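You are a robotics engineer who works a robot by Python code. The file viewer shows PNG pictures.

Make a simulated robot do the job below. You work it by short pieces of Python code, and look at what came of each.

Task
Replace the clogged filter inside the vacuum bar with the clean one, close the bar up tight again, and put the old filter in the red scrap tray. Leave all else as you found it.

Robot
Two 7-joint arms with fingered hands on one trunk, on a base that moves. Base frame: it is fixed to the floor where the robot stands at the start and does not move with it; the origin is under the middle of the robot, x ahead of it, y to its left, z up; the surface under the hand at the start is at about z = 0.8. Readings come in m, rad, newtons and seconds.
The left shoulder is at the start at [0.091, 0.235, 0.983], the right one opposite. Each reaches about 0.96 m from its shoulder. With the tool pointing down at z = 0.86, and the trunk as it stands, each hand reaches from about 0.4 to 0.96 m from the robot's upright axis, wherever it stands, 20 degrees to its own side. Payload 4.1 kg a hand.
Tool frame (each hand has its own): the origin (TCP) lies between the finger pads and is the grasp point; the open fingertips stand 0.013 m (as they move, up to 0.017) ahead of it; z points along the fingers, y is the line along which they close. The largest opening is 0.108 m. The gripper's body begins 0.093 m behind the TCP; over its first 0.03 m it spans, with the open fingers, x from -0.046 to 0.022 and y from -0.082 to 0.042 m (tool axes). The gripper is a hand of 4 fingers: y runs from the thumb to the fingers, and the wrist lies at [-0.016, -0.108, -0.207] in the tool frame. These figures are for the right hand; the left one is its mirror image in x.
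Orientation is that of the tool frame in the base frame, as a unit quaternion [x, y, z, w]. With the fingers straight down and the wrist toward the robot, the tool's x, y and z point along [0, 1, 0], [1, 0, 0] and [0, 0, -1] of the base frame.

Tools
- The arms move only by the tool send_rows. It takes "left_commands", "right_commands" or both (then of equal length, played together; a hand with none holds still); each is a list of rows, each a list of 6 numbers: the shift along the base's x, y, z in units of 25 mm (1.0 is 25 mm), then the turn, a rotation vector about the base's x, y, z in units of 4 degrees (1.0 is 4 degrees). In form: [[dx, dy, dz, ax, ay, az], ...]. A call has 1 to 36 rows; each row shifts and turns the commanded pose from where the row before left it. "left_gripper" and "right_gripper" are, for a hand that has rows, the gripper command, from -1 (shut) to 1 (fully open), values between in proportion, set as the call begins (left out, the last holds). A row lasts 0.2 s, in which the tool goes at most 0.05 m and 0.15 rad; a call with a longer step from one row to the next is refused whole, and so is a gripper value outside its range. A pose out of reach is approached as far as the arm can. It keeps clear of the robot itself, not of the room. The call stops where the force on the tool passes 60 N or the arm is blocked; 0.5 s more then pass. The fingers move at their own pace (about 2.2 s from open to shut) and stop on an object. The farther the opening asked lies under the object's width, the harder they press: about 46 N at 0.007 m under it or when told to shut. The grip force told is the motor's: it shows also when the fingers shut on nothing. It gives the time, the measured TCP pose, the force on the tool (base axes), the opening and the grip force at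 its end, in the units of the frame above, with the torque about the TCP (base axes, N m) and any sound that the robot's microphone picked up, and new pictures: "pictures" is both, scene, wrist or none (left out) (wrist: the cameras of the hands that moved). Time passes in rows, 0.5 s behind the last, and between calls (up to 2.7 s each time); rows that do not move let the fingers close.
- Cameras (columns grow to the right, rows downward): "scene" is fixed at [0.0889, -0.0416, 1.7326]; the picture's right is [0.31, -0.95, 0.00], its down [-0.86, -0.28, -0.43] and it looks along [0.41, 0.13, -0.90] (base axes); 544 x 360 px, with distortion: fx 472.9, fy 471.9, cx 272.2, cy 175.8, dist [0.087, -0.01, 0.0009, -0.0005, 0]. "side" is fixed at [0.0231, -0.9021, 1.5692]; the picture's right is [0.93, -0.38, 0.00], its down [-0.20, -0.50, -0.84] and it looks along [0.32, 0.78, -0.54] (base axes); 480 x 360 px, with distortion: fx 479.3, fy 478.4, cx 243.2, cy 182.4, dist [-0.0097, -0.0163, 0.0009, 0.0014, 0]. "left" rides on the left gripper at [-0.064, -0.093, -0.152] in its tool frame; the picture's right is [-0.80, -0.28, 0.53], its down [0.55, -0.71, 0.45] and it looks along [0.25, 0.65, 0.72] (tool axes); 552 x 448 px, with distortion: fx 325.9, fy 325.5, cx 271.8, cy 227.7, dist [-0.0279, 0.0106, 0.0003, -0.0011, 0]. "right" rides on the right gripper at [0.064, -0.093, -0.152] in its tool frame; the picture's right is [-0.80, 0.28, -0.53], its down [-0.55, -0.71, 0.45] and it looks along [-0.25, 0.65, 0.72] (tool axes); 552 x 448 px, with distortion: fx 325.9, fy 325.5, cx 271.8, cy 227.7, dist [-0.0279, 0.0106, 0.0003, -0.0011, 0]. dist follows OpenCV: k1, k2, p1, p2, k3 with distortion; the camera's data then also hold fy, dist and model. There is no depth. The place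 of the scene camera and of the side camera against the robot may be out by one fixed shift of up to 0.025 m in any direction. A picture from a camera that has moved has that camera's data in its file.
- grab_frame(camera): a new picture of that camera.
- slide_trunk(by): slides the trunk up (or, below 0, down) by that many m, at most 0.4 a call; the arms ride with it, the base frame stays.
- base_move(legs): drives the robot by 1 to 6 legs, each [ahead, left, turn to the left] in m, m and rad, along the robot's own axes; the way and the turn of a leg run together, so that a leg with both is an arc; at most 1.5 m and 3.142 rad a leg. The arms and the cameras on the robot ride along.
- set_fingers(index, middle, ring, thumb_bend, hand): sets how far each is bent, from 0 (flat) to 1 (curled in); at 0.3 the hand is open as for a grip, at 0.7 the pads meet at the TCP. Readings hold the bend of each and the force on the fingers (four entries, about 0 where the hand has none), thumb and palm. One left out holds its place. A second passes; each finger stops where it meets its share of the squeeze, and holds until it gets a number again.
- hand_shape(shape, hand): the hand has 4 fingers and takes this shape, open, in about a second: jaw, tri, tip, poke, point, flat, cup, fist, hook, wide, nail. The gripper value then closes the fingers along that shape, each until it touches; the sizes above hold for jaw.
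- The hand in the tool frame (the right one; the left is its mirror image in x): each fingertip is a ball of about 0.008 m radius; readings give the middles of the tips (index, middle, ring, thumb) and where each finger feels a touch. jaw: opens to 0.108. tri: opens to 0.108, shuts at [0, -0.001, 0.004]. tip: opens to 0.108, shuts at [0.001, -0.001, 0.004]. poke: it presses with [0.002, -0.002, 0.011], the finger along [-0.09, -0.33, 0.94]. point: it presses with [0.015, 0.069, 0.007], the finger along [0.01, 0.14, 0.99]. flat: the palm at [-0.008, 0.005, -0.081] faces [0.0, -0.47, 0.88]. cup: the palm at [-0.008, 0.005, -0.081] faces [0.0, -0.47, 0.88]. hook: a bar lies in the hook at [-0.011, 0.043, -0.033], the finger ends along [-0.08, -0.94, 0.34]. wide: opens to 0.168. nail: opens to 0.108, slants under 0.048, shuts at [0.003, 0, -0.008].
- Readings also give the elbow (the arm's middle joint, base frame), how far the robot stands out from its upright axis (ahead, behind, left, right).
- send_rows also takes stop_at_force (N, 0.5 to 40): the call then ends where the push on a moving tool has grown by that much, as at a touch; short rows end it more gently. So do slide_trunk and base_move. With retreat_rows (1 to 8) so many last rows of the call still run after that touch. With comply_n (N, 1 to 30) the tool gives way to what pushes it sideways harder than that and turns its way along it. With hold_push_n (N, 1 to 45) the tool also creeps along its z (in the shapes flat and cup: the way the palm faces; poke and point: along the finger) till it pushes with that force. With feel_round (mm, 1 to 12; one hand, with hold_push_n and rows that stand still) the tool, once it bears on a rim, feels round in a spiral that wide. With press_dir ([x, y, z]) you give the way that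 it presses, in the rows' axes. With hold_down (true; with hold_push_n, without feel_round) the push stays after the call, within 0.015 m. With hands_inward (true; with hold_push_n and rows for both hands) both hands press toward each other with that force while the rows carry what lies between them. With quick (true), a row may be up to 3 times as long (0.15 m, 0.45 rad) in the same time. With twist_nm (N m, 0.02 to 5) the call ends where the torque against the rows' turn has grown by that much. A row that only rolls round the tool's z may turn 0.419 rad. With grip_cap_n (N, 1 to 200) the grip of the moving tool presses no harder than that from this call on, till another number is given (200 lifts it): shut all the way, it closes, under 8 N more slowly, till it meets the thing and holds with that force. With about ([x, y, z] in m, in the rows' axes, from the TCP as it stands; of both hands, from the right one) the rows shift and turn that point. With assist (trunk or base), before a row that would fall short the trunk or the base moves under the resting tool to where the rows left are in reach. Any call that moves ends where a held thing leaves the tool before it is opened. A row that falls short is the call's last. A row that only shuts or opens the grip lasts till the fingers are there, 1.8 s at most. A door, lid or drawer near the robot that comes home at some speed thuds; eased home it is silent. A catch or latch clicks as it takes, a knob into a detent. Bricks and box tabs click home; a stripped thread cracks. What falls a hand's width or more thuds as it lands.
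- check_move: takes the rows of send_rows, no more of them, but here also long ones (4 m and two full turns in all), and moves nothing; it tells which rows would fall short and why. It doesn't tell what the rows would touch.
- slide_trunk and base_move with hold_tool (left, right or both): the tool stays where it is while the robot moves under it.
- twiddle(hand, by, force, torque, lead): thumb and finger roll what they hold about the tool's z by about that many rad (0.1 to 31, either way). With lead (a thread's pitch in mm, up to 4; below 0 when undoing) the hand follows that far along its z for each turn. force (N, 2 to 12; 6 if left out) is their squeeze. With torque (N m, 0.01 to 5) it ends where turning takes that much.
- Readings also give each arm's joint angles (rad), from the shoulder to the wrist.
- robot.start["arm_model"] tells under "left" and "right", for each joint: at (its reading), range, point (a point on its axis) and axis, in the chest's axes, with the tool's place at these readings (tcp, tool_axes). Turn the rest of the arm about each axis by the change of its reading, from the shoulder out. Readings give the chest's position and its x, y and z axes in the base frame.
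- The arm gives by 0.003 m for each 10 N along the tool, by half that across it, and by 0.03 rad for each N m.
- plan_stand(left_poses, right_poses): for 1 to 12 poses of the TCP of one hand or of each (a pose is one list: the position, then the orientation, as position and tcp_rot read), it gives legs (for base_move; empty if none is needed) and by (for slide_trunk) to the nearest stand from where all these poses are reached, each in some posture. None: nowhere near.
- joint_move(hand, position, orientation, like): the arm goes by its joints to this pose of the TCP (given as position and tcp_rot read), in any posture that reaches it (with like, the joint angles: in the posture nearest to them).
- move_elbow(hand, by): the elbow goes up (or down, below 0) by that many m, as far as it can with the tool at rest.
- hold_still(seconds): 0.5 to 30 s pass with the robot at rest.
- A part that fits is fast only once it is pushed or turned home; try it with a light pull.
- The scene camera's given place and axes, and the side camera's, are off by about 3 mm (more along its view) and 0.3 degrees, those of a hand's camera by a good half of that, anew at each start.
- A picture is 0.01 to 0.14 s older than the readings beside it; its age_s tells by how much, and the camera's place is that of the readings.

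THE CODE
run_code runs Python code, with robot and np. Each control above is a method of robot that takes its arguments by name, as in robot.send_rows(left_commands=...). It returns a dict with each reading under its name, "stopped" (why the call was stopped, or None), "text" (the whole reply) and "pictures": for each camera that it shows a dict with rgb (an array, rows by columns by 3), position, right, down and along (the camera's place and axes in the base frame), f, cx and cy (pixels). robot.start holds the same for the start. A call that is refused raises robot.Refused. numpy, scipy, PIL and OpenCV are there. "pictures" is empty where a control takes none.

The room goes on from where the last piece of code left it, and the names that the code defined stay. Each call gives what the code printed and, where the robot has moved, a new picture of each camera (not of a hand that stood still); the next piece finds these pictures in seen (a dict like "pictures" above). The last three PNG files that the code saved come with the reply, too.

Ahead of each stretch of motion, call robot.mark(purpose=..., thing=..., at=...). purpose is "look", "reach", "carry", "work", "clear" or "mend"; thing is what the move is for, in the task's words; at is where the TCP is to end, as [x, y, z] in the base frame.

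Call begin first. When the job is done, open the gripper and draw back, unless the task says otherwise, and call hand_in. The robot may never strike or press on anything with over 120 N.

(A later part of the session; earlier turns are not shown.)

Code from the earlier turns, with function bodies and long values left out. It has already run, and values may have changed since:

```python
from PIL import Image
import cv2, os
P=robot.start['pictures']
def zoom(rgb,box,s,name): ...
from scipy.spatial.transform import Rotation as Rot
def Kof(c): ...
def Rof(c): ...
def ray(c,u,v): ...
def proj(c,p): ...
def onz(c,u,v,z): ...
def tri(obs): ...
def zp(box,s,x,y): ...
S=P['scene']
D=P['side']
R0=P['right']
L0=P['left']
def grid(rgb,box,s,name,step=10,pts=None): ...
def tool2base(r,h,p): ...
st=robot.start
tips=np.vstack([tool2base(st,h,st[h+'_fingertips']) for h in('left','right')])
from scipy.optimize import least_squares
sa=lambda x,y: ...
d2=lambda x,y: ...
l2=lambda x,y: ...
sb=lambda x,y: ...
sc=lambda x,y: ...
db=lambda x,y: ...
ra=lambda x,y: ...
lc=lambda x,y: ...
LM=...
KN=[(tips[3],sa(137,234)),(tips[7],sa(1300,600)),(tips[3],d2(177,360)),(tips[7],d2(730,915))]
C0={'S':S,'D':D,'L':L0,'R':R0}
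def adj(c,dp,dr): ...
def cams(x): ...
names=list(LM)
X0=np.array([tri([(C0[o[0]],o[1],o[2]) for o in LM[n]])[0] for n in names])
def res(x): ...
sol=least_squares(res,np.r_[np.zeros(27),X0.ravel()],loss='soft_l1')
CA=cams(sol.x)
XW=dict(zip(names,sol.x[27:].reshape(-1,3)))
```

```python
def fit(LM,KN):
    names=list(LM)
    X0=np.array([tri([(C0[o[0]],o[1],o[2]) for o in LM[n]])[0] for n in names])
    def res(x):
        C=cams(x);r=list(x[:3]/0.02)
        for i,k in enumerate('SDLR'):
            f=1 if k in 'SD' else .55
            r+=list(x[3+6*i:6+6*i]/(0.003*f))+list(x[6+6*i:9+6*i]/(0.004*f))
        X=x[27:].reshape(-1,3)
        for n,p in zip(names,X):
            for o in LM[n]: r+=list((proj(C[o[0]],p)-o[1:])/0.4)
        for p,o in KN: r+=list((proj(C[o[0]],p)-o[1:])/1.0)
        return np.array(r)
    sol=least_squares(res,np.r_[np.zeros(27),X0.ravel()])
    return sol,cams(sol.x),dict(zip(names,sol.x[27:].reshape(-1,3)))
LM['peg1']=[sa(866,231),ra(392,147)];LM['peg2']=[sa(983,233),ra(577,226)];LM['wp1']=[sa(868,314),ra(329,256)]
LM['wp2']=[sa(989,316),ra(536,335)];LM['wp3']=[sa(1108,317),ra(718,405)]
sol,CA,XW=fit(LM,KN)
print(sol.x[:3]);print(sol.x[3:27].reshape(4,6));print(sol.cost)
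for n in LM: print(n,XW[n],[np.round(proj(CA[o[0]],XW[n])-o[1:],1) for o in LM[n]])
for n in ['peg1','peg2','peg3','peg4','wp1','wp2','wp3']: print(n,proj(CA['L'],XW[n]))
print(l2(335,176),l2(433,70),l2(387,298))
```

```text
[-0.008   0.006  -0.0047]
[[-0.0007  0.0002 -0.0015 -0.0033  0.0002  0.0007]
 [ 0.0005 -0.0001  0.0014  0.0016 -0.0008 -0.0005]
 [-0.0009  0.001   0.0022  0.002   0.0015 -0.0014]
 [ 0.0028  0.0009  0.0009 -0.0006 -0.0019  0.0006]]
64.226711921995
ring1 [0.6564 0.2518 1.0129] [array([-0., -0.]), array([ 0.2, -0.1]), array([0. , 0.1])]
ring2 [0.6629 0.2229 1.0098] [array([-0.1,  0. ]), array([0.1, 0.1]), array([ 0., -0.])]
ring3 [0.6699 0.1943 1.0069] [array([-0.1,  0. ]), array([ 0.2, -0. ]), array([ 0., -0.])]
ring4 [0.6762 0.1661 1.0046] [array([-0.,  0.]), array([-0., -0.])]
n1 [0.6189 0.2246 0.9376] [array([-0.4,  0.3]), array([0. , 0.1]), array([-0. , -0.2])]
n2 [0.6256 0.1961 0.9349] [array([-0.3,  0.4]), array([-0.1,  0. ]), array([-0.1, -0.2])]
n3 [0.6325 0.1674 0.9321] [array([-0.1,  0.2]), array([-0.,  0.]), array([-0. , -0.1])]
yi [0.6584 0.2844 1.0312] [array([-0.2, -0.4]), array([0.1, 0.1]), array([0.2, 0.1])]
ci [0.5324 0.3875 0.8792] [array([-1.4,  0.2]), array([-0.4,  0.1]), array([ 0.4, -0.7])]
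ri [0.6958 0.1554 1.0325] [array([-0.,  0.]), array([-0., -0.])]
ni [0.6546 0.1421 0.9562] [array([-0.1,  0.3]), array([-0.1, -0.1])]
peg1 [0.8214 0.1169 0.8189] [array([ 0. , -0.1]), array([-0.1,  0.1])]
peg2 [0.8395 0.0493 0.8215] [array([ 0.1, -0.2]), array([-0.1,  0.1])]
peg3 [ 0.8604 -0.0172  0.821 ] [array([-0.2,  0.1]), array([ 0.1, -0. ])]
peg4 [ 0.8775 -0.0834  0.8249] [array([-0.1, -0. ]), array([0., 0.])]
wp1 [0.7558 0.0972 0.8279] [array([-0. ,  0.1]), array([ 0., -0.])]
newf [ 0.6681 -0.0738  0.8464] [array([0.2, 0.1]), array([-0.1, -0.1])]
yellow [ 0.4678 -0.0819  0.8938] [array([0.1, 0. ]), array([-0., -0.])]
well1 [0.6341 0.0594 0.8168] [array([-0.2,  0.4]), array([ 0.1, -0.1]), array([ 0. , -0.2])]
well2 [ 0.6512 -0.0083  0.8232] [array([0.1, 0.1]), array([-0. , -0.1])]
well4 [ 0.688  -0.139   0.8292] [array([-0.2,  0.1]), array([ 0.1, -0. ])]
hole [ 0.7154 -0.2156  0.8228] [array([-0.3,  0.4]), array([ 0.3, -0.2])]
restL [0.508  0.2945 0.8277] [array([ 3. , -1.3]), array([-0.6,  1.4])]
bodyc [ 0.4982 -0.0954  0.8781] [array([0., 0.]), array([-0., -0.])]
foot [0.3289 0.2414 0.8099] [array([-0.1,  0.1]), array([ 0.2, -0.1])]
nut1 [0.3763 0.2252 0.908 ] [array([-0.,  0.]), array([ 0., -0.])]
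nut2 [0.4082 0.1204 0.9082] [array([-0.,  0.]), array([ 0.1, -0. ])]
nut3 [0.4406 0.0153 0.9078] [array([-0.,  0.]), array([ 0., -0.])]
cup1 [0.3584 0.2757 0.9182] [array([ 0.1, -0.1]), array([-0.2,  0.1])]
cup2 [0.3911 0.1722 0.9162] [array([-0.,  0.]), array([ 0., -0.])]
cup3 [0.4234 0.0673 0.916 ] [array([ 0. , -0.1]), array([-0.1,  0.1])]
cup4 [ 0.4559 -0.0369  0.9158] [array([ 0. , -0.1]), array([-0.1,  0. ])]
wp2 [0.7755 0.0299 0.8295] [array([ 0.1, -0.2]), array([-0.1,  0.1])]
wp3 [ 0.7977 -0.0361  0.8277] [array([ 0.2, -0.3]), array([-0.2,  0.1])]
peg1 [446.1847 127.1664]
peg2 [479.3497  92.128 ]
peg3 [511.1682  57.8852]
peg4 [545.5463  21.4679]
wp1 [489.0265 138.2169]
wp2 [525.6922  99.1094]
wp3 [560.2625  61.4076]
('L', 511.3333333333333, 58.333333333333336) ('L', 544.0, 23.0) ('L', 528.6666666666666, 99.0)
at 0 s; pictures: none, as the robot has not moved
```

```python
LM['peg3'].append(l2(335,176));LM['peg4'].append(l2(433,70));LM['wp2'].append(l2(387,298));del LM['restL']
LM['restLb']=[sb(333,51),lc(747,1101)]
sol,CA,XW=fit(LM,KN)
print(sol.x[:3]);print(sol.x[3:27].reshape(4,6));print(sol.cost)
for n in LM: print(n,XW[n],[np.round(proj(CA[o[0]],XW[n])-o[1:],1) for o in LM[n]])
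U=XW['nut3']-XW['nut1'];U[2]=0;U/=np.linalg.norm(U);V=np.array([-U[1],U[0],0]);O=XW['nut2'].copy();O[2]=0
print(U,V,np.degrees(np.arctan2(V[1],V[0])))
def uv(p): p=np.array(p)-O; return np.array([p@U,p@V,p[2]])
for n in LM: print(n,uv(XW[n]))
def sz(o,z): return uv(onz(CA[o[0]],o[1],o[2],z))
for n,o,z in [('coverFL',sb(112,372),.89),('coverBL',sb(124,234),.89),('coverBR',sb(1100,248),.89),('coverFR',sb(1106,378),.89),('bodyBR',sb(1208,272),.872),('bodyFR',sb(1215,394),.872),
 ('restL f',sb(304,180),.82),('restL b',sb(316,50),.82),('restR f',sb(952,190),.82),('restR b',sb(948,60),.82),('tray',sc(543,789),.82),('tray',sc(945,1040),.82),('edge',('S',300,263),.8),('sheetBR',sa(775,582),.8),('sheetBL',sa(15,575),.8)]:
    print(n,sz(o,z))
```

```text
[-0.0094  0.0041 -0.0026]
[[ 0.0004 -0.0001 -0.0009 -0.0005  0.002   0.0006]
 [-0.0006  0.0001  0.0008  0.0021 -0.0014 -0.001 ]
 [ 0.0004 -0.0001  0.0002  0.0003  0.0009 -0.0002]
 [ 0.0021  0.0009  0.0011 -0.0002 -0.0018  0.001 ]]
9.766828490229885
ring1 [0.6548 0.2512 1.0151] [array([0.1, 0.1]), array([ 0. , -0.2]), array([-0.,  0.])]
ring2 [0.6617 0.2227 1.0116] [array([-0.1,  0.1]), array([-0. ,  0.1]), array([-0. , -0.1])]
ring3 [0.669  0.1943 1.0084] [array([-0.1,  0.1]), array([0.1, 0. ]), array([ 0., -0.])]
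ring4 [0.6756 0.1662 1.0056] [array([-0.,  0.]), array([-0., -0.])]
n1 [0.6184 0.2241 0.9399] [array([-0., -0.]), array([ 0.1, -0.1]), array([0. , 0.1])]
n2 [0.6252 0.1959 0.9369] [array([0. , 0.1]), array([ 0.1, -0.1]), array([-0.,  0.])]
n3 [0.6322 0.1674 0.9338] [array([ 0.1, -0.2]), array([ 0.1, -0.1]), array([0. , 0.1])]
yi [0.6563 0.2833 1.0337] [array([ 0., -0.]), array([-0.1,  0.1]), array([-0., -0.])]
ci [0.5327 0.3854 0.8816] [array([ 0. , -0.1]), array([0.2, 0.1]), array([0. , 0.1])]
ri [0.6955 0.1554 1.0329] [array([-0. ,  0.2]), array([-0.1, -0.1])]
ni [0.6544 0.1422 0.9574] [array([-0. ,  0.1]), array([-0., -0.])]
peg1 [0.8212 0.1176 0.8185] [array([ 0. , -0.1]), array([-0.,  0.])]
peg2 [0.8388 0.0497 0.8217] [array([ 0.1, -0.2]), array([-0.1,  0.1])]
peg3 [ 0.8597 -0.0169  0.8213] [array([-0.2, -0. ]), array([ 0.2, -0.1]), array([0.1, 0.1])]
peg4 [ 0.88   -0.0832  0.822 ] [array([-0.1, -0.3]), array([ 0.1, -0. ]), array([0.2, 0.2])]
wp1 [0.7554 0.0978 0.8276] [array([-0. ,  0.1]), array([ 0. , -0.1])]
newf [ 0.6681 -0.0736  0.8452] [array([0.2, 0.1]), array([-0.1, -0.1])]
yellow [ 0.4671 -0.0817  0.8933] [array([0., 0.]), array([-0., -0.])]
well1 [0.6332 0.0596 0.8176] [array([-0.1,  0.3]), array([ 0.1, -0.2]), array([-0.1, -0.1])]
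well2 [ 0.6508 -0.0079  0.8227] [array([0.1, 0.1]), array([-0., -0.])]
well4 [ 0.6894 -0.1393  0.8257] [array([-0.2,  0.1]), array([ 0.1, -0. ])]
hole [ 0.7162 -0.2161  0.8203] [array([-0.2,  0.3]), array([ 0.2, -0.2])]
bodyc [ 0.4976 -0.0953  0.8774] [array([-0., -0.]), array([0., 0.])]
foot [0.3278 0.2425 0.8105] [array([-0. ,  0.1]), array([ 0.1, -0. ])]
nut1 [0.3753 0.2259 0.9091] [array([ 0., -0.]), array([-0.,  0.])]
nut2 [0.4071 0.1207 0.9092] [array([-0.,  0.]), array([ 0., -0.])]
nut3 [0.4394 0.0154 0.9088] [array([ 0., -0.]), array([-0.,  0.])]
cup1 [0.3574 0.2766 0.9193] [array([ 0.1, -0.1]), array([-0.2,  0.1])]
cup2 [0.39   0.1726 0.9173] [array([ 0., -0.]), array([-0.,  0.])]
cup3 [0.4223 0.0675 0.9171] [array([ 0.1, -0.1]), array([-0.2,  0.1])]
cup4 [ 0.4547 -0.0369  0.9168] [array([ 0.1, -0.1]), array([-0.2,  0.1])]
wp2 [0.7716 0.0295 0.8333] [array([ 0.2, -0. ]), array([-0.3,  0.2]), array([-0.1, -0.2])]
wp3 [ 0.7948 -0.0359  0.8305] [array([ 0.2, -0.3]), array([-0.2,  0.1])]
restLb [0.5115 0.2914 0.8159] [array([-0.4,  0.2]), array([ 0.1, -0.2])]
[ 0.2916 -0.9565  0.    ] [0.9565 0.2916 0.    ] 16.954397821846943
ring1 [-0.0526  0.275   1.0151]
ring2 [-0.0233  0.2733  1.0116]
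ring3 [0.006  0.272  1.0084]
ring4 [0.0348 0.2702 1.0056]
n1 [-0.0373  0.2323  0.9399]
n2 [-0.0083  0.2306  0.9369]
n3 [0.021  0.229  0.9338]
yi [-0.0829  0.2858  1.0337]
ci [-0.2166  0.1974  0.8816]
ri [0.0509 0.286  1.0329]
ni [0.0516 0.2429 0.9574]
peg1 [0.1238 0.3952 0.8185]
peg2 [0.1938 0.3922 0.8217]
peg3 [0.2636 0.3929 0.8213]
peg4 [0.333  0.3929 0.822 ]
wp1 [0.1235 0.3265 0.8276]
newf [0.262  0.193  0.8452]
yellow [ 0.2112 -0.0016  0.8933]
well1 [0.1244 0.1985 0.8176]
well2 [0.1941 0.1956 0.8227]
well4 [0.331  0.1942 0.8257]
hole [0.4124 0.1975 0.8203]
bodyc [0.233  0.0236 0.8774]
foot [-0.1396 -0.0403  0.8105]
nut1 [-0.1099  0.0002  0.9091]
nut2 [0.     0.     0.9092]
nut3 [0.1101 0.0002 0.9088]
cup1 [-0.1636 -0.0021  0.9193]
cup2 [-0.0546 -0.0012  0.9173]
cup3 [ 0.0553 -0.001   0.9171]
cup4 [ 0.1647 -0.0004  0.9168]
wp2 [0.1936 0.3221 0.8333]
wp3 [0.2628 0.3252 0.8305]
restLb [-0.1328  0.1496  0.8159]
coverFL [-0.1869 -0.032   0.89  ]
coverBL [-0.1901  0.0256  0.89  ]
coverBR [0.1896 0.0265 0.89  ]
coverFR [ 0.1893 -0.0278  0.89  ]
bodyBR [0.2345 0.0251 0.872 ]
bodyFR [ 0.2336 -0.0264  0.872 ]
restL f [-0.1378  0.0844  0.82  ]
restL b [-0.1387  0.1481  0.82  ]
restR f [0.139  0.0848 0.82  ]
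restR b [0.1386 0.1483 0.82  ]
tray [0.2903 0.0416 0.82  ]
tray [ 0.4368 -0.0631  0.82  ]
edge [ 0.1066 -0.1071  0.8   ]
sheetBR [0.0713 0.162  0.8   ]
sheetBL [-0.3513  0.1579  0.8   ]
at 0 s; pictures: none, as the robot has not moved
```

```python
def W(u,v,z): return O+u*U+v*V+np.array([0,0,z])
def avg(cam,n=6):
    fr=[robot.grab_frame(camera=cam) for _ in range(n)]
    fr=[f['pictures'][cam] if 'pictures' in f else f for f in fr]
    c=dict(fr[-1]);c['rgb']=np.mean([f['rgb'] for f in fr],0).round().astype(np.uint8);return c
t=robot.grab_frame(camera='scene');print(t.keys())
Sa=avg('scene');Da=avg('side')
def rect(c,rgb,o,a,b,w,h,res=0.0003):
    xs=np.arange(0,w,res);ys=np.arange(0,h,res)
    g=o+xs[None,:,None]*a+ys[:,None,None]*b
    px=proj(c,g.reshape(-1,3)).reshape(len(ys),len(xs),2).astype(np.float32)
    return cv2.remap(rgb,px[...,0],px[...,1],cv2.INTER_CUBIC)
Z=np.array([0,0,1.])
i1=rect(CA['S'],Sa['rgb'],W(-.22,-.026,.93),U,-Z,.47,.13);i2=rect(CA['D'],Da['rgb'],W(-.22,-.026,.93),U,-Z,.47,.13)
Image.fromarray(np.vstack([i1,i2])).save('a.png')
grid(Da['rgb'],(185,135,295,220),12,'b.png',10)
Rdown=Rot.from_matrix(np.array([-U,V,-Z]).T)
print(Rdown.as_quat())
for h,pts in [('right',[W(.11,0,.9),W(0,0,.9),W(-.11,0,.9),W(-.165,0,.87),W(.262,.193,.84),W(.41,.39,.83),W(.36,-.01,.83),W(.25,.1,.81)]),('left',[W(-.11,0,.9),W(0,0,.88),W(0,.116,.83),W(-.165,0,.87),W(.11,0,.9),W(.262,.193,.84),W(-.25,.08,.81)])]:
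    for p in pts:
        r=robot.plan_stand(**{h+'_poses':[list(p)+list(Rdown.as_quat())]})
        print(h,uv(p),r if r is None else r.get('text'))
```

```text
dict_keys(['stopped', 'text', 'taken', 'pictures'])
[0.5951 0.8036 0.     0.    ]
right [0.11 0.   0.9 ] legs: []
by: 0.0
right [0.  0.  0.9] legs: []
by: 0.0
right [-0.11 -0.    0.9 ] legs: []
by: 0.0
right [-0.165 -0.     0.87 ] legs: []
by: 0.0
right [0.262 0.193 0.84 ] legs: []
by: 0.0
right [0.41 0.39 0.83] legs: [[0.15, -0.075, 0.0]]
by: 0.0
right [ 0.36 -0.01  0.83] legs: []
by: 0.0
right [0.25 0.1  0.81] legs: []
by: 0.0
left [-0.11 -0.    0.9 ] legs: []
by: -0.1
left [0.   0.   0.88] legs: []
by: 0.0
left [-0.     0.116  0.83 ] legs: []
by: 0.0
left [-0.165 -0.     0.87 ] legs: []
by: -0.1
left [0.11 0.   0.9 ] legs: []
by: 0.0
left [0.262 0.193 0.84 ] legs: []
by: 0.0
left [-0.25  0.08  0.81] legs: []
by: 0.0
at 0 s; pictures: scene, side, a.png, b.png
```

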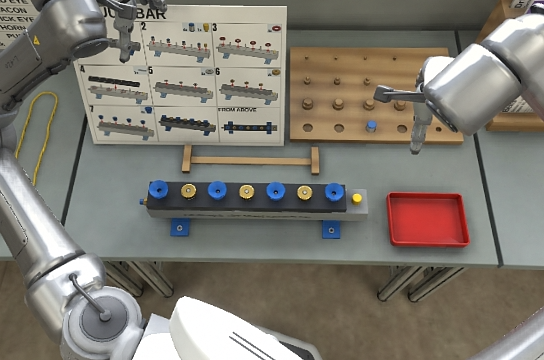

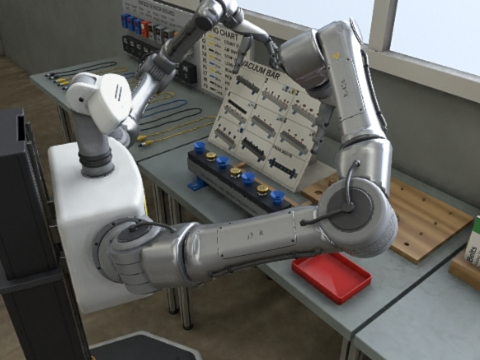

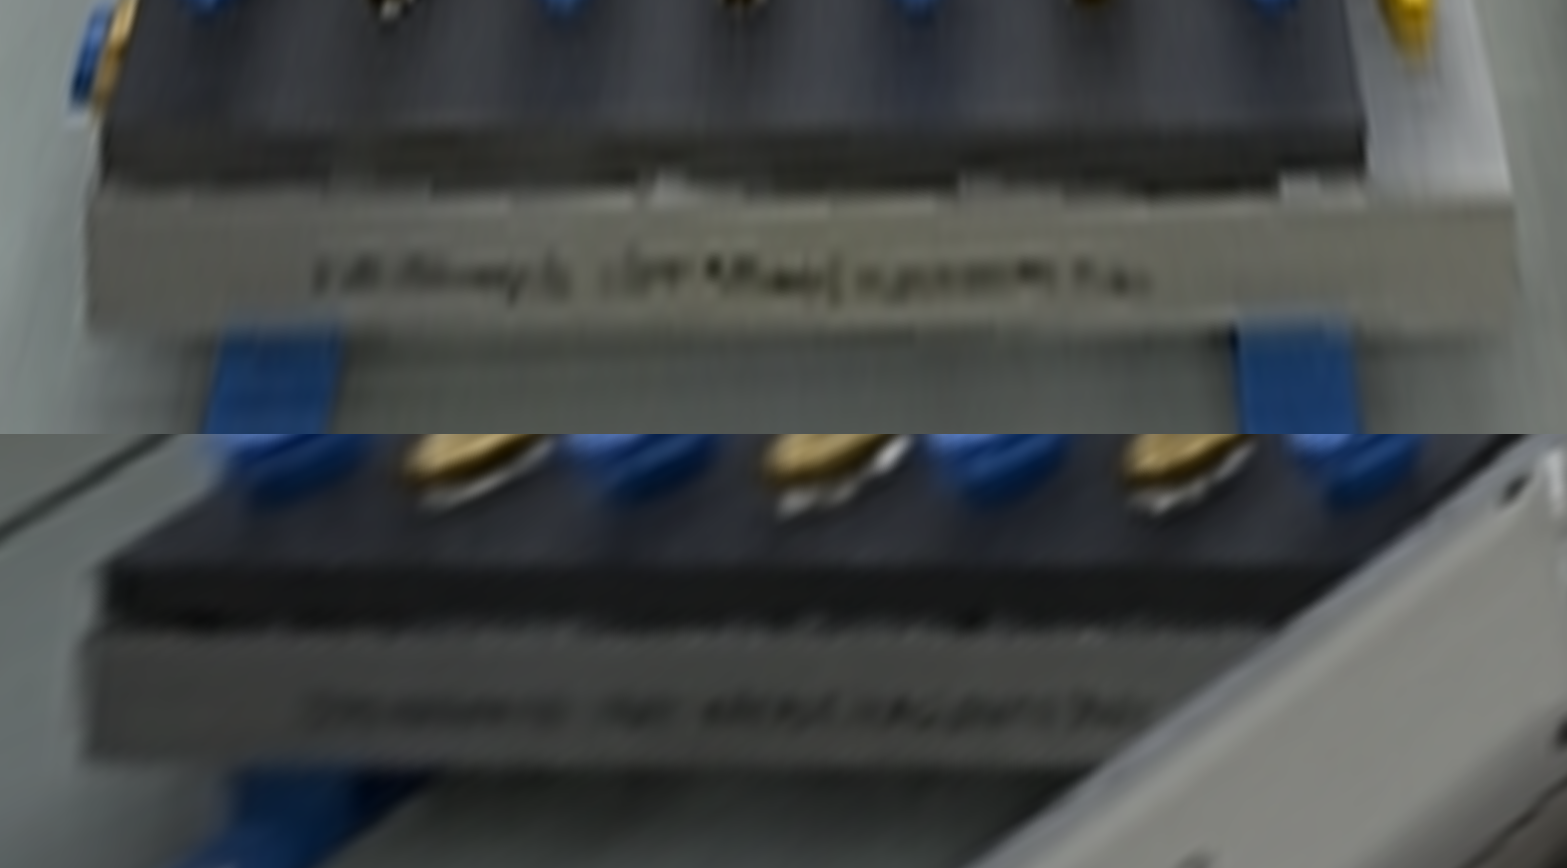

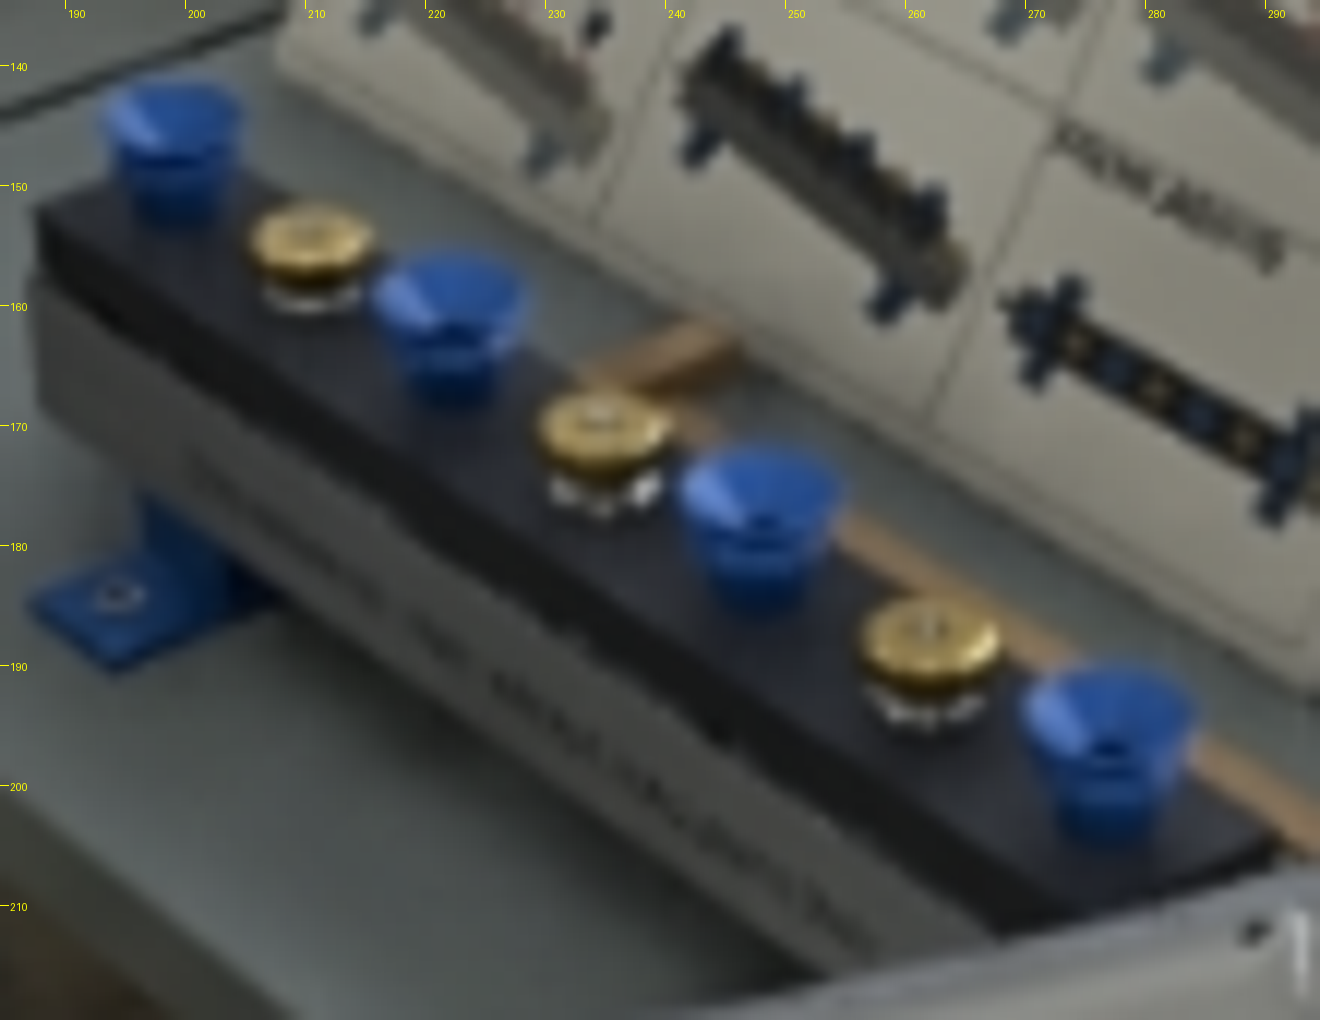

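```python
from scipy.spatial.transform import Slerp
ST={'r':robot.start}
def upd(r):
    if r is not None and 'right_position' in r: ST['r']=r
    return r
def pos(h): return np.array(ST['r'][h+'_position'],float)
def rot(h): return Rot.from_quat(ST['r'][h+'_tcp_rot'])
def path(p0,R0_,pts,R1=None,step=0.03,rstep=0.11,blend=0.03,n=None,rspan=(0,1)):
    P_=[np.array(p0,float)]+[np.array(p,float) for p in pts]
    Q=[P_[0]]
    for i in range(1,len(P_)-1):
        a,b,c=P_[i-1],P_[i],P_[i+1]
        la,lc_=np.linalg.norm(b-a),np.linalg.norm(c-b)
        s=b+(a-b)/max(la,1e-9)*min(blend,la*(.5 if i>1 else .6));e=b+(c-b)/max(lc_,1e-9)*min(blend,lc_*.5)
        for t in np.linspace(0,1,12): Q.append((1-t)**2*s+2*t*(1-t)*b+t*t*e)
    Q.append(P_[-1]);Q=np.array(Q)
    L=np.r_[0,np.cumsum(np.linalg.norm(np.diff(Q,axis=0),axis=1))]
    rv=np.zeros(3) if R1 is None else (R1*R0_.inv()).as_rotvec()
    if n is None: n=int(min(36,max(2,np.ceil(1.3*max(L[-1]/step,np.linalg.norm(rv)/rstep/(rspan[1]-rspan[0]))))))
    t=(np.arange(n)+.5)/n; w=np.minimum(1,np.minimum(t,1-t)/.23); s=np.r_[0,np.cumsum(w)]/w.sum()
    X=np.array([np.interp(s*L[-1],L,Q[:,k]) for k in range(3)]).T
    sr=np.clip((s-rspan[0])/(rspan[1]-rspan[0]),0,1)
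    return np.hstack([np.diff(X,axis=0)/0.025,np.diff(sr)[:,None]*rv/np.radians(4)]).tolist()
def show(r,h):
    print('t',r['t'],'stopped',r['stopped'],'| uv',uv(r[h+'_position']),'rot err',np.round(np.degrees((Rot.from_quat(r[h+'_tcp_rot'])*Rdown.inv()).as_rotvec()),2),'F',r[h+'_force'],'T',r[h+'_wrist_torque'],'open',r[h+'_opening'],'ff',r[h+'_finger_force'],r[h+'_finger forces'])
    known=set(k for k in robot.start)
    for l in r['text'].split('\n'):
        if l.split(':')[0] not in known: print('   >',l)
def go(h,pts,R=None,grip=None,step=0.03,blend=0.03,n=None,rspan=(0,1),check=False,tail=0,**kw):
    rows=path(pos(h),rot(h),pts,R,step=step,blend=blend,n=n,rspan=rspan)+[[0]*6]*tail
    a={h+'_commands':rows}
    if check: print(robot.check_move(**a)['text']);return
    if grip is not None: a[h+'_gripper']=grip
    r=upd(robot.send_rows(**a,**kw));show(r,h);return r
def G(w): return float(np.clip(2*w/0.108-1,-1,1))
go('right',[W(.11,0,.97),W(.11,0,.907)],Rdown,check=True)
go('right',[W(.11,0,.97),W(-.11,0,.97),W(-.11,0,.907)],Rdown,check=True,rspan=(0,.4))
go('right',[W(.11,0,.97),W(-.165,0,.97),W(-.165,0,.88)],Rdown,check=True,rspan=(0,.4))
go('right',[W(.41,.26,.97),W(.41,.26,.83)],Rdown,check=True,rspan=(0,.4))
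go('right',[W(.41,.325,.97),W(.41,.325,.83)],Rdown,check=True,rspan=(0,.4))
go('right',[W(.125,.392,.97),W(.125,.392,.83)],Rdown,check=True,rspan=(0,.4))
go('right',[W(.262,.325,.97),W(.262,.325,.83)],Rdown,check=True,rspan=(0,.4))
go('left',[W(0,0,1.0),W(0,0,.885)],Rdown,check=True,rspan=(0,.6))
go('left',[W(-.11,0,1.0),W(-.11,0,.905)],Rdown,check=True,rspan=(0,.6))
```

```text
every row is in reach
right fingertips at the last pose, as now bent (base frame): [[0.493, 0.04, 0.904], [0.499, 0.022, 0.904], [0.504, 0.005, 0.908], [0.381, -0.011, 0.906]]
every row is in reach
right fingertips at the last pose, as now bent (base frame): [[0.429, 0.25, 0.904], [0.435, 0.233, 0.904], [0.44, 0.215, 0.908], [0.317, 0.2, 0.906]]
every row is in reach
right fingertips at the last pose, as now bent (base frame): [[0.412, 0.303, 0.877], [0.419, 0.285, 0.877], [0.424, 0.268, 0.881], [0.3, 0.252, 0.879]]
every row is in reach
right fingertips at the last pose, as now bent (base frame): [[0.829, -0.171, 0.827], [0.836, -0.189, 0.827], [0.841, -0.206, 0.831], [0.717, -0.222, 0.829]]
right hand would fall short: row 13, 14 (row 13: joint 7 at its end (1 is at the shoulder); short by 0.026 m and 0.0 rad; another posture of the arm reaches the last pose; with assist the robot looks for a place from which the rows are in reach)
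right fingertips at the last pose, as now bent (base frame): [[0.891, -0.152, 0.828], [0.897, -0.17, 0.828], [0.903, -0.188, 0.831], [0.779, -0.203, 0.829]]
every row is in reach
right fingertips at the last pose, as now bent (base frame): [[0.872, 0.14, 0.827], [0.879, 0.122, 0.827], [0.884, 0.105, 0.831], [0.76, 0.089, 0.829]]
every row is in reach
right fingertips at the last pose, as now bent (base frame): [[0.848, -0.011, 0.827], [0.854, -0.029, 0.827], [0.859, -0.046, 0.831], [0.736, -0.062, 0.829]]
left hand would fall short: row 10, 11, 12, 13, 14, 15, 16, 17, 18 (row 10: joint 4, 6 at its end (1 is at the shoulder); short by 0.01 m and 0.017 rad; another posture of the arm reaches the last pose; with assist the robot looks for a place from which the rows are in reach)
left fingertips at the last pose, as now bent (base frame): [[0.467, 0.129, 0.882], [0.462, 0.147, 0.882], [0.457, 0.164, 0.886], [0.345, 0.108, 0.884]]
left hand would fall short: row 8, 9, 10, 11, 12, 13, 14, 15 (row 8: joint 4, 6 at its end (1 is at the shoulder); short by 0.02 m and 0.035 rad; another posture of the arm reaches the last pose; with assist the robot looks for a place from which the rows are in reach)
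left fingertips at the last pose, as now bent (base frame): [[0.435, 0.234, 0.902], [0.43, 0.252, 0.902], [0.425, 0.269, 0.906], [0.313, 0.213, 0.904]]
at 0 s; pictures: scene, side
```

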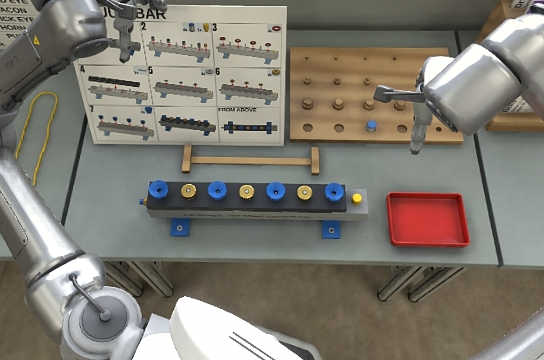

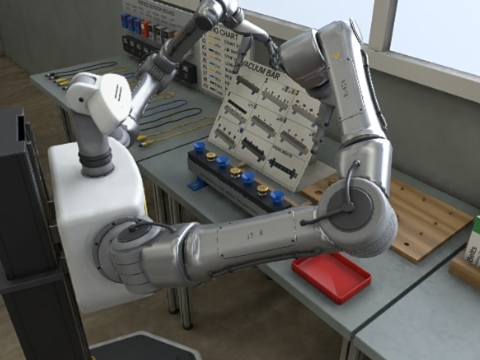

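```python
robot.mark(purpose='reach',thing='right brass nut of the vacuum bar',at=list(W(.11,0,.907)))
r=upd(robot.hand_shape(shape='tip',hand='right'));show(r,'right');print(r['right_fingertips'])
r=go('right',[W(.11,0,1.0),W(.11,0,.95)],Rdown,grip=G(.05),rspan=(0,.8),blend=.05)
print(r['right_fingertips'],r['right_joint angles'],r['right_elbow'])
```

```text
t 0.9 stopped None | uv [0.2795 0.0619 1.0845] rot err [ -0.09   0.07 -16.95] F [-1.2, 0.2, 0.1] T [-0.02, -0.02, 0.0] open 0.1 ff 0.0 [0.0, 0.0, 0.0, 0.0, 0.0, 0.1]
[[0.0007, 0.0609, 0.0032], [-0.0101, -0.0046, -0.0459], [-0.0282, -0.0082, -0.0559], [-0.0075, -0.0608, 0.0019]]
t 4.3 stopped None | uv [ 0.113  -0.0033  0.9513] rot err [ 0.18 -0.14 -0.12] F [0.8, 0.7, -0.2] T [0.02, -0.05, -0.01] open 0.0515 ff 0.1 [0.1, 0.0, 0.0, 0.1, 0.0, 0.1]
   > right joints allow a turn about the tool's z of: [5.76, -1.047]
[[0.0001, 0.0318, 0.0044], [-0.01, -0.004, -0.051], [-0.0267, -0.0092, -0.0605], [-0.0027, -0.0332, 0.0029]] [1.803, 0.794, -0.997, 2.105, -1.717, 1.642, -1.724] [0.4269, -0.3581, 1.1361]
at 4 s; pictures: scene, right, side
```

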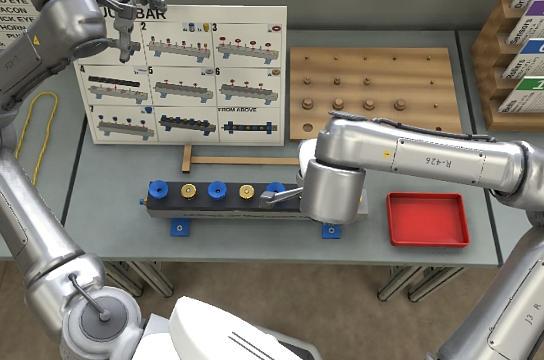

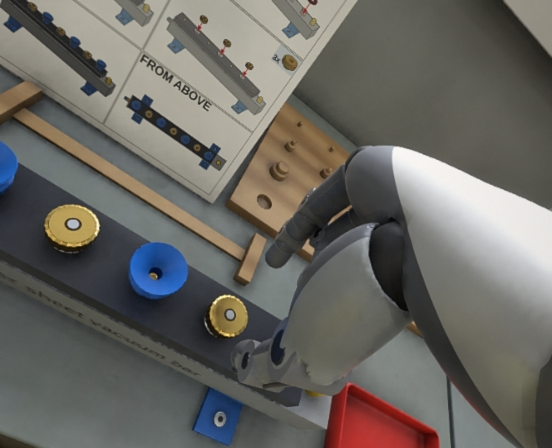

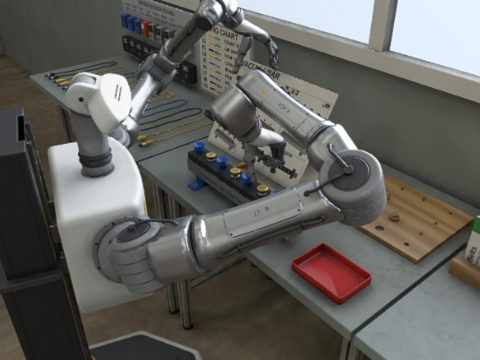

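```python
print(r['text'])
c=avg('right',4);print({k:v for k,v in c.items() if k!='rgb'})
def cam2tcp(c):
    # tool pose from the hand camera's pose, using the start relation
    Rc=Rof(c);Rt=Rc@RCT.T;return c['position']-Rt@PCT,Rot.from_matrix(Rt)
Rt0=Rot.from_quat(st['right_tcp_rot']).as_matrix();RCT=Rt0.T@Rof(R0);PCT=Rt0.T@(R0['position']-st['right_position'])
print(PCT,RCT)
p,q=cam2tcp(c);print(uv(p))
H1=c
grid(c['rgb'],(170,270,290,390),9,'a.png',10,proj(c,[W(.11,0,.909),W(.11,-.026,.891),W(.11,.026,.891)]))
grid(c['rgb'],(20,180,200,320),7,'b.png',10,proj(c,[W(0,0,.909),W(.055,0,.917),W(0,-.026,.891),W(0,.026,.891),W(0.02,-.026,.872)]))
Image.fromarray(rect(c,c['rgb'],W(-.1,-.026,.90),U,-Z,.33,.08,.00025)).save('c.png')
```

```text
t: 4.3
left_position: [0.5645, 0.3557, 1.0893]
left_tcp_rot: [0.707, 0.707, -0.001, 0.0]
left_force: [0.1, 0.0, -0.1]
left_wrist_torque: [0.02, 0.03, 0.0]
left_opening: 0.1077
left_finger_force: 0.0
left_shape: jaw
left_bend: [0.3, 0.3, 0.3, 0.3]
left_finger forces: [0.0, 0.0, 0.0, 0.1, 0.1, 0.0]
left_fingertips: [[-0.0088, 0.0604, 0.0039], [0.0098, 0.0617, 0.0042], [0.0277, 0.0609, 0.0001], [0.0074, -0.0606, 0.0019]]
left_joint angles: [1.278, 1.311, -0.319, 2.004, 1.478, -1.922, 0.885]
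left_elbow: [0.302, 0.5491, 1.0442]
right_position: [0.4369, 0.0117, 0.9513]
right_tcp_rot: [0.596, 0.803, 0.002, 0.0]
right_force: [0.8, 0.7, -0.2]
right_wrist_torque: [0.02, -0.05, -0.01]
right_opening: 0.0515
right_finger_force: 0.1
right_shape: tip
right_bend: [0.51, 0.93, 0.95, 0.51]
right_finger forces: [0.1, 0.0, 0.0, 0.1, 0.0, 0.1]
right_fingertips: [[0.0001, 0.0318, 0.0044], [-0.01, -0.004, -0.051], [-0.0267, -0.0092, -0.0605], [-0.0027, -0.0332, 0.0029]]
right_joint angles: [1.803, 0.794, -0.997, 2.105, -1.717, 1.642, -1.724]
right_elbow: [0.4269, -0.3581, 1.1361]
right joints allow a turn about the tool's z of: [5.76, -1.047]
trunk travel left (down, up): [-0.475, 0.465]
robot x, y, heading: [-0.0033, 0.0007, 0.004]
stands out: [0.646, 0.289, 0.633, 0.421]
chest position: [0.0043, 0.0027, 0.9684]
chest axes: [[1.0, 0.0, -0.0037], [0.0, 1.0, -0.0012], [0.0037, 0.0012, 1.0]]
{'position': array([0.3305, 0.0464, 1.1027]), 'right': array([ 0.501 , -0.6832,  0.5313]), 'down': array([-0.5155, -0.7287, -0.4508]), 'along': array([ 0.6952, -0.0481, -0.7172]), 'f': 325.9, 'cx': 271.8, 'cy': 227.7, 'fy': 325.5, 'dist': array([-0.0279,  0.0106,  0.0003, -0.0011,  0.    ]), 'model': 'radial', 'age_s': 0.034}
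[ 0.0633 -0.0948 -0.1528] [[-0.7993 -0.5471 -0.2487]
 [ 0.2818 -0.7067  0.649 ]
 [-0.5307  0.4486  0.719 ]]
[0.112  0.0003 0.9502]
at 4 s; pictures: a.png, b.png, c.png
```

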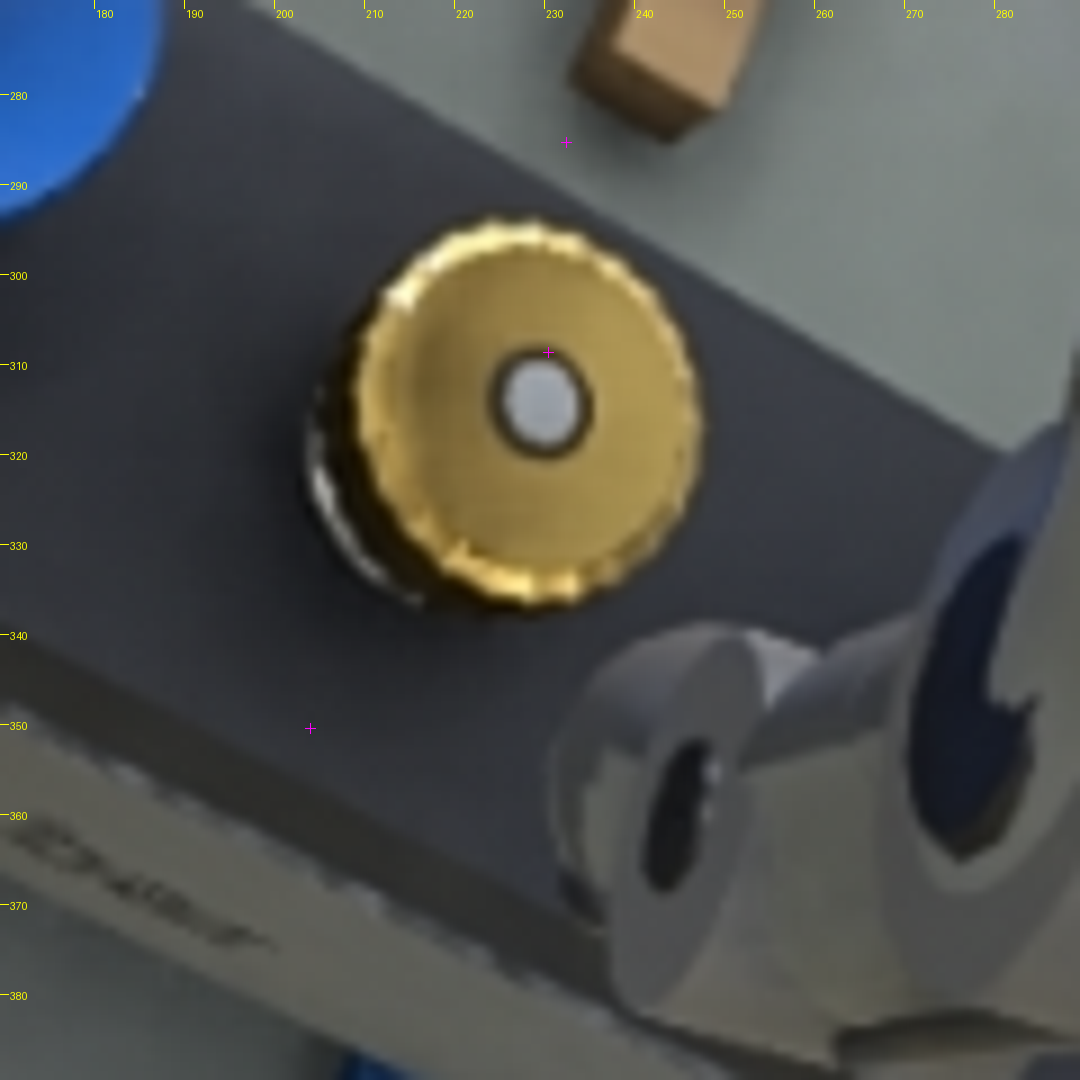

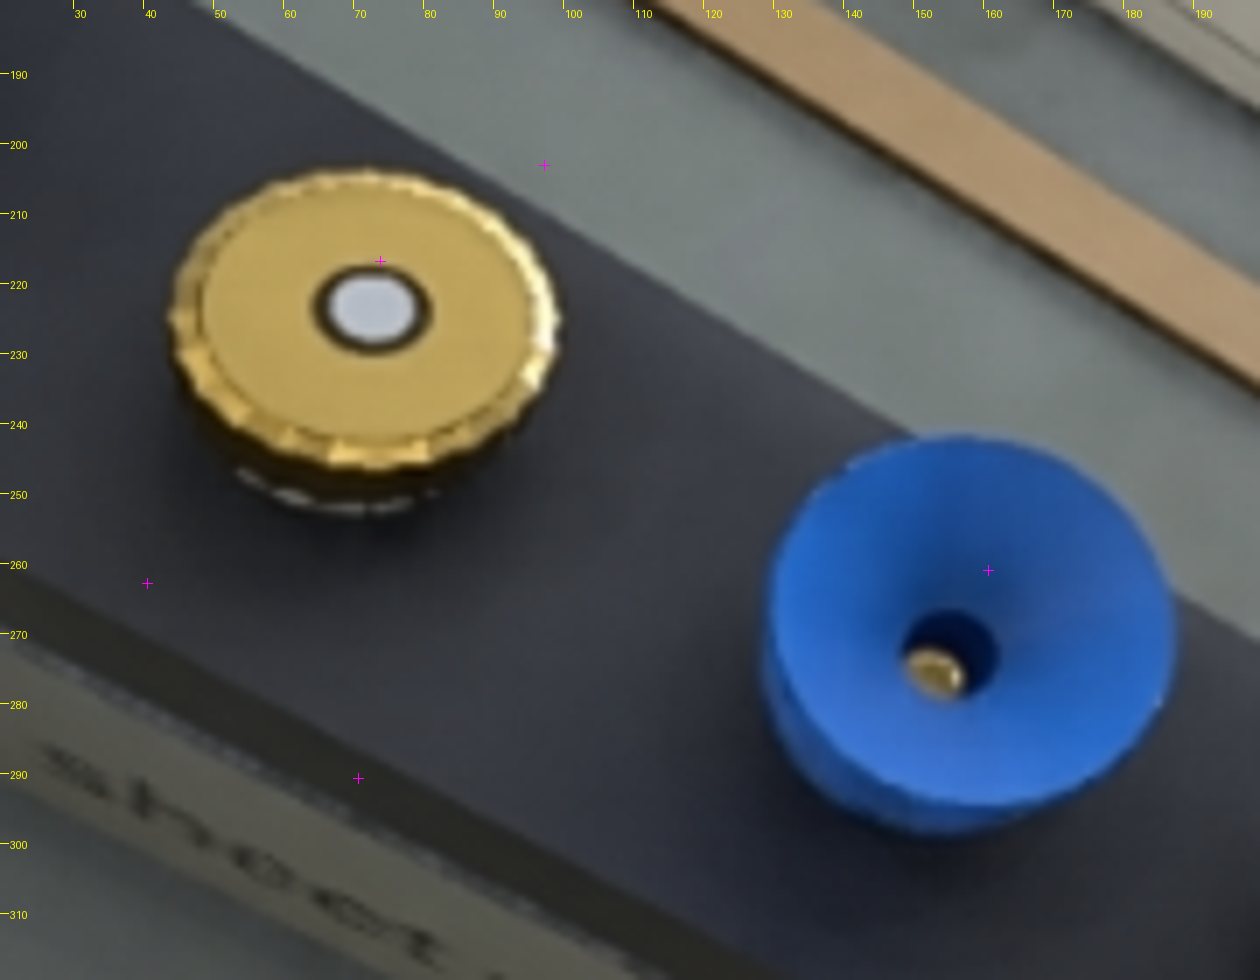

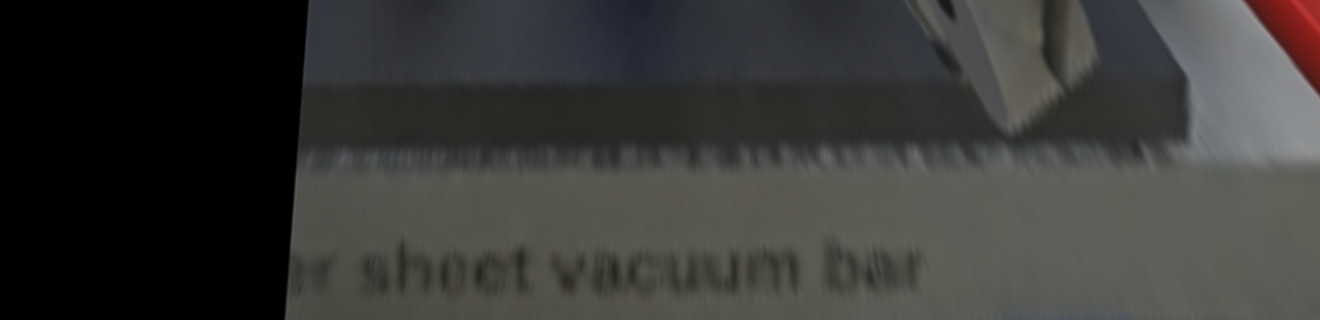

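```python
print(seen['right']['position'],uv(cam2tcp(seen['right'])[0]))
r=upd(robot.hold_still(seconds=0.5));show(r,'right');print(r['right_tcp_rot'])
c=avg('right',2);print(c['position'],uv(cam2tcp(c)[0]),np.degrees((cam2tcp(c)[1]*Rdown.inv()).as_rotvec()))
Sa2=avg('scene',3);Da2=avg('side',3)
grid(c['rgb'],(180,80,380,300),5,'a.png',10,proj(c,[XW[k] for k in('well1','wp1','peg1','wp2','peg2','ni','n1','n2','n3')]))
grid(c['rgb'],(150,0,330,130),7,'b.png',10,proj(c,[XW[k] for k in('well1','wp1','peg1','wp2','peg2','ni','n1','n2','n3')]))
```

```text
[0.3305 0.0464 1.1027] [0.112  0.0003 0.9502]
t 4.8 stopped None | uv [ 0.113  -0.0032  0.9512] rot err [ 0.25 -0.04 -0.12] F [0.3, -0.4, -0.2] T [-0.03, 0.01, 0.0] open 0.0515 ff 0.2 [0.1, 0.1, 0.0, 0.0, 0.0, 0.0]
   > left_mean force: [0.18, -0.31, 0.18]
   > right_mean force: [-0.26, 0.03, -0.19]
[0.596, 0.803, 0.002, -0.001]
[0.3306 0.0463 1.1026] [0.1121 0.0003 0.9501] [ 0.0644 -0.1421 -0.0316]
at 5 s; pictures: scene, side, a.png, b.png
```

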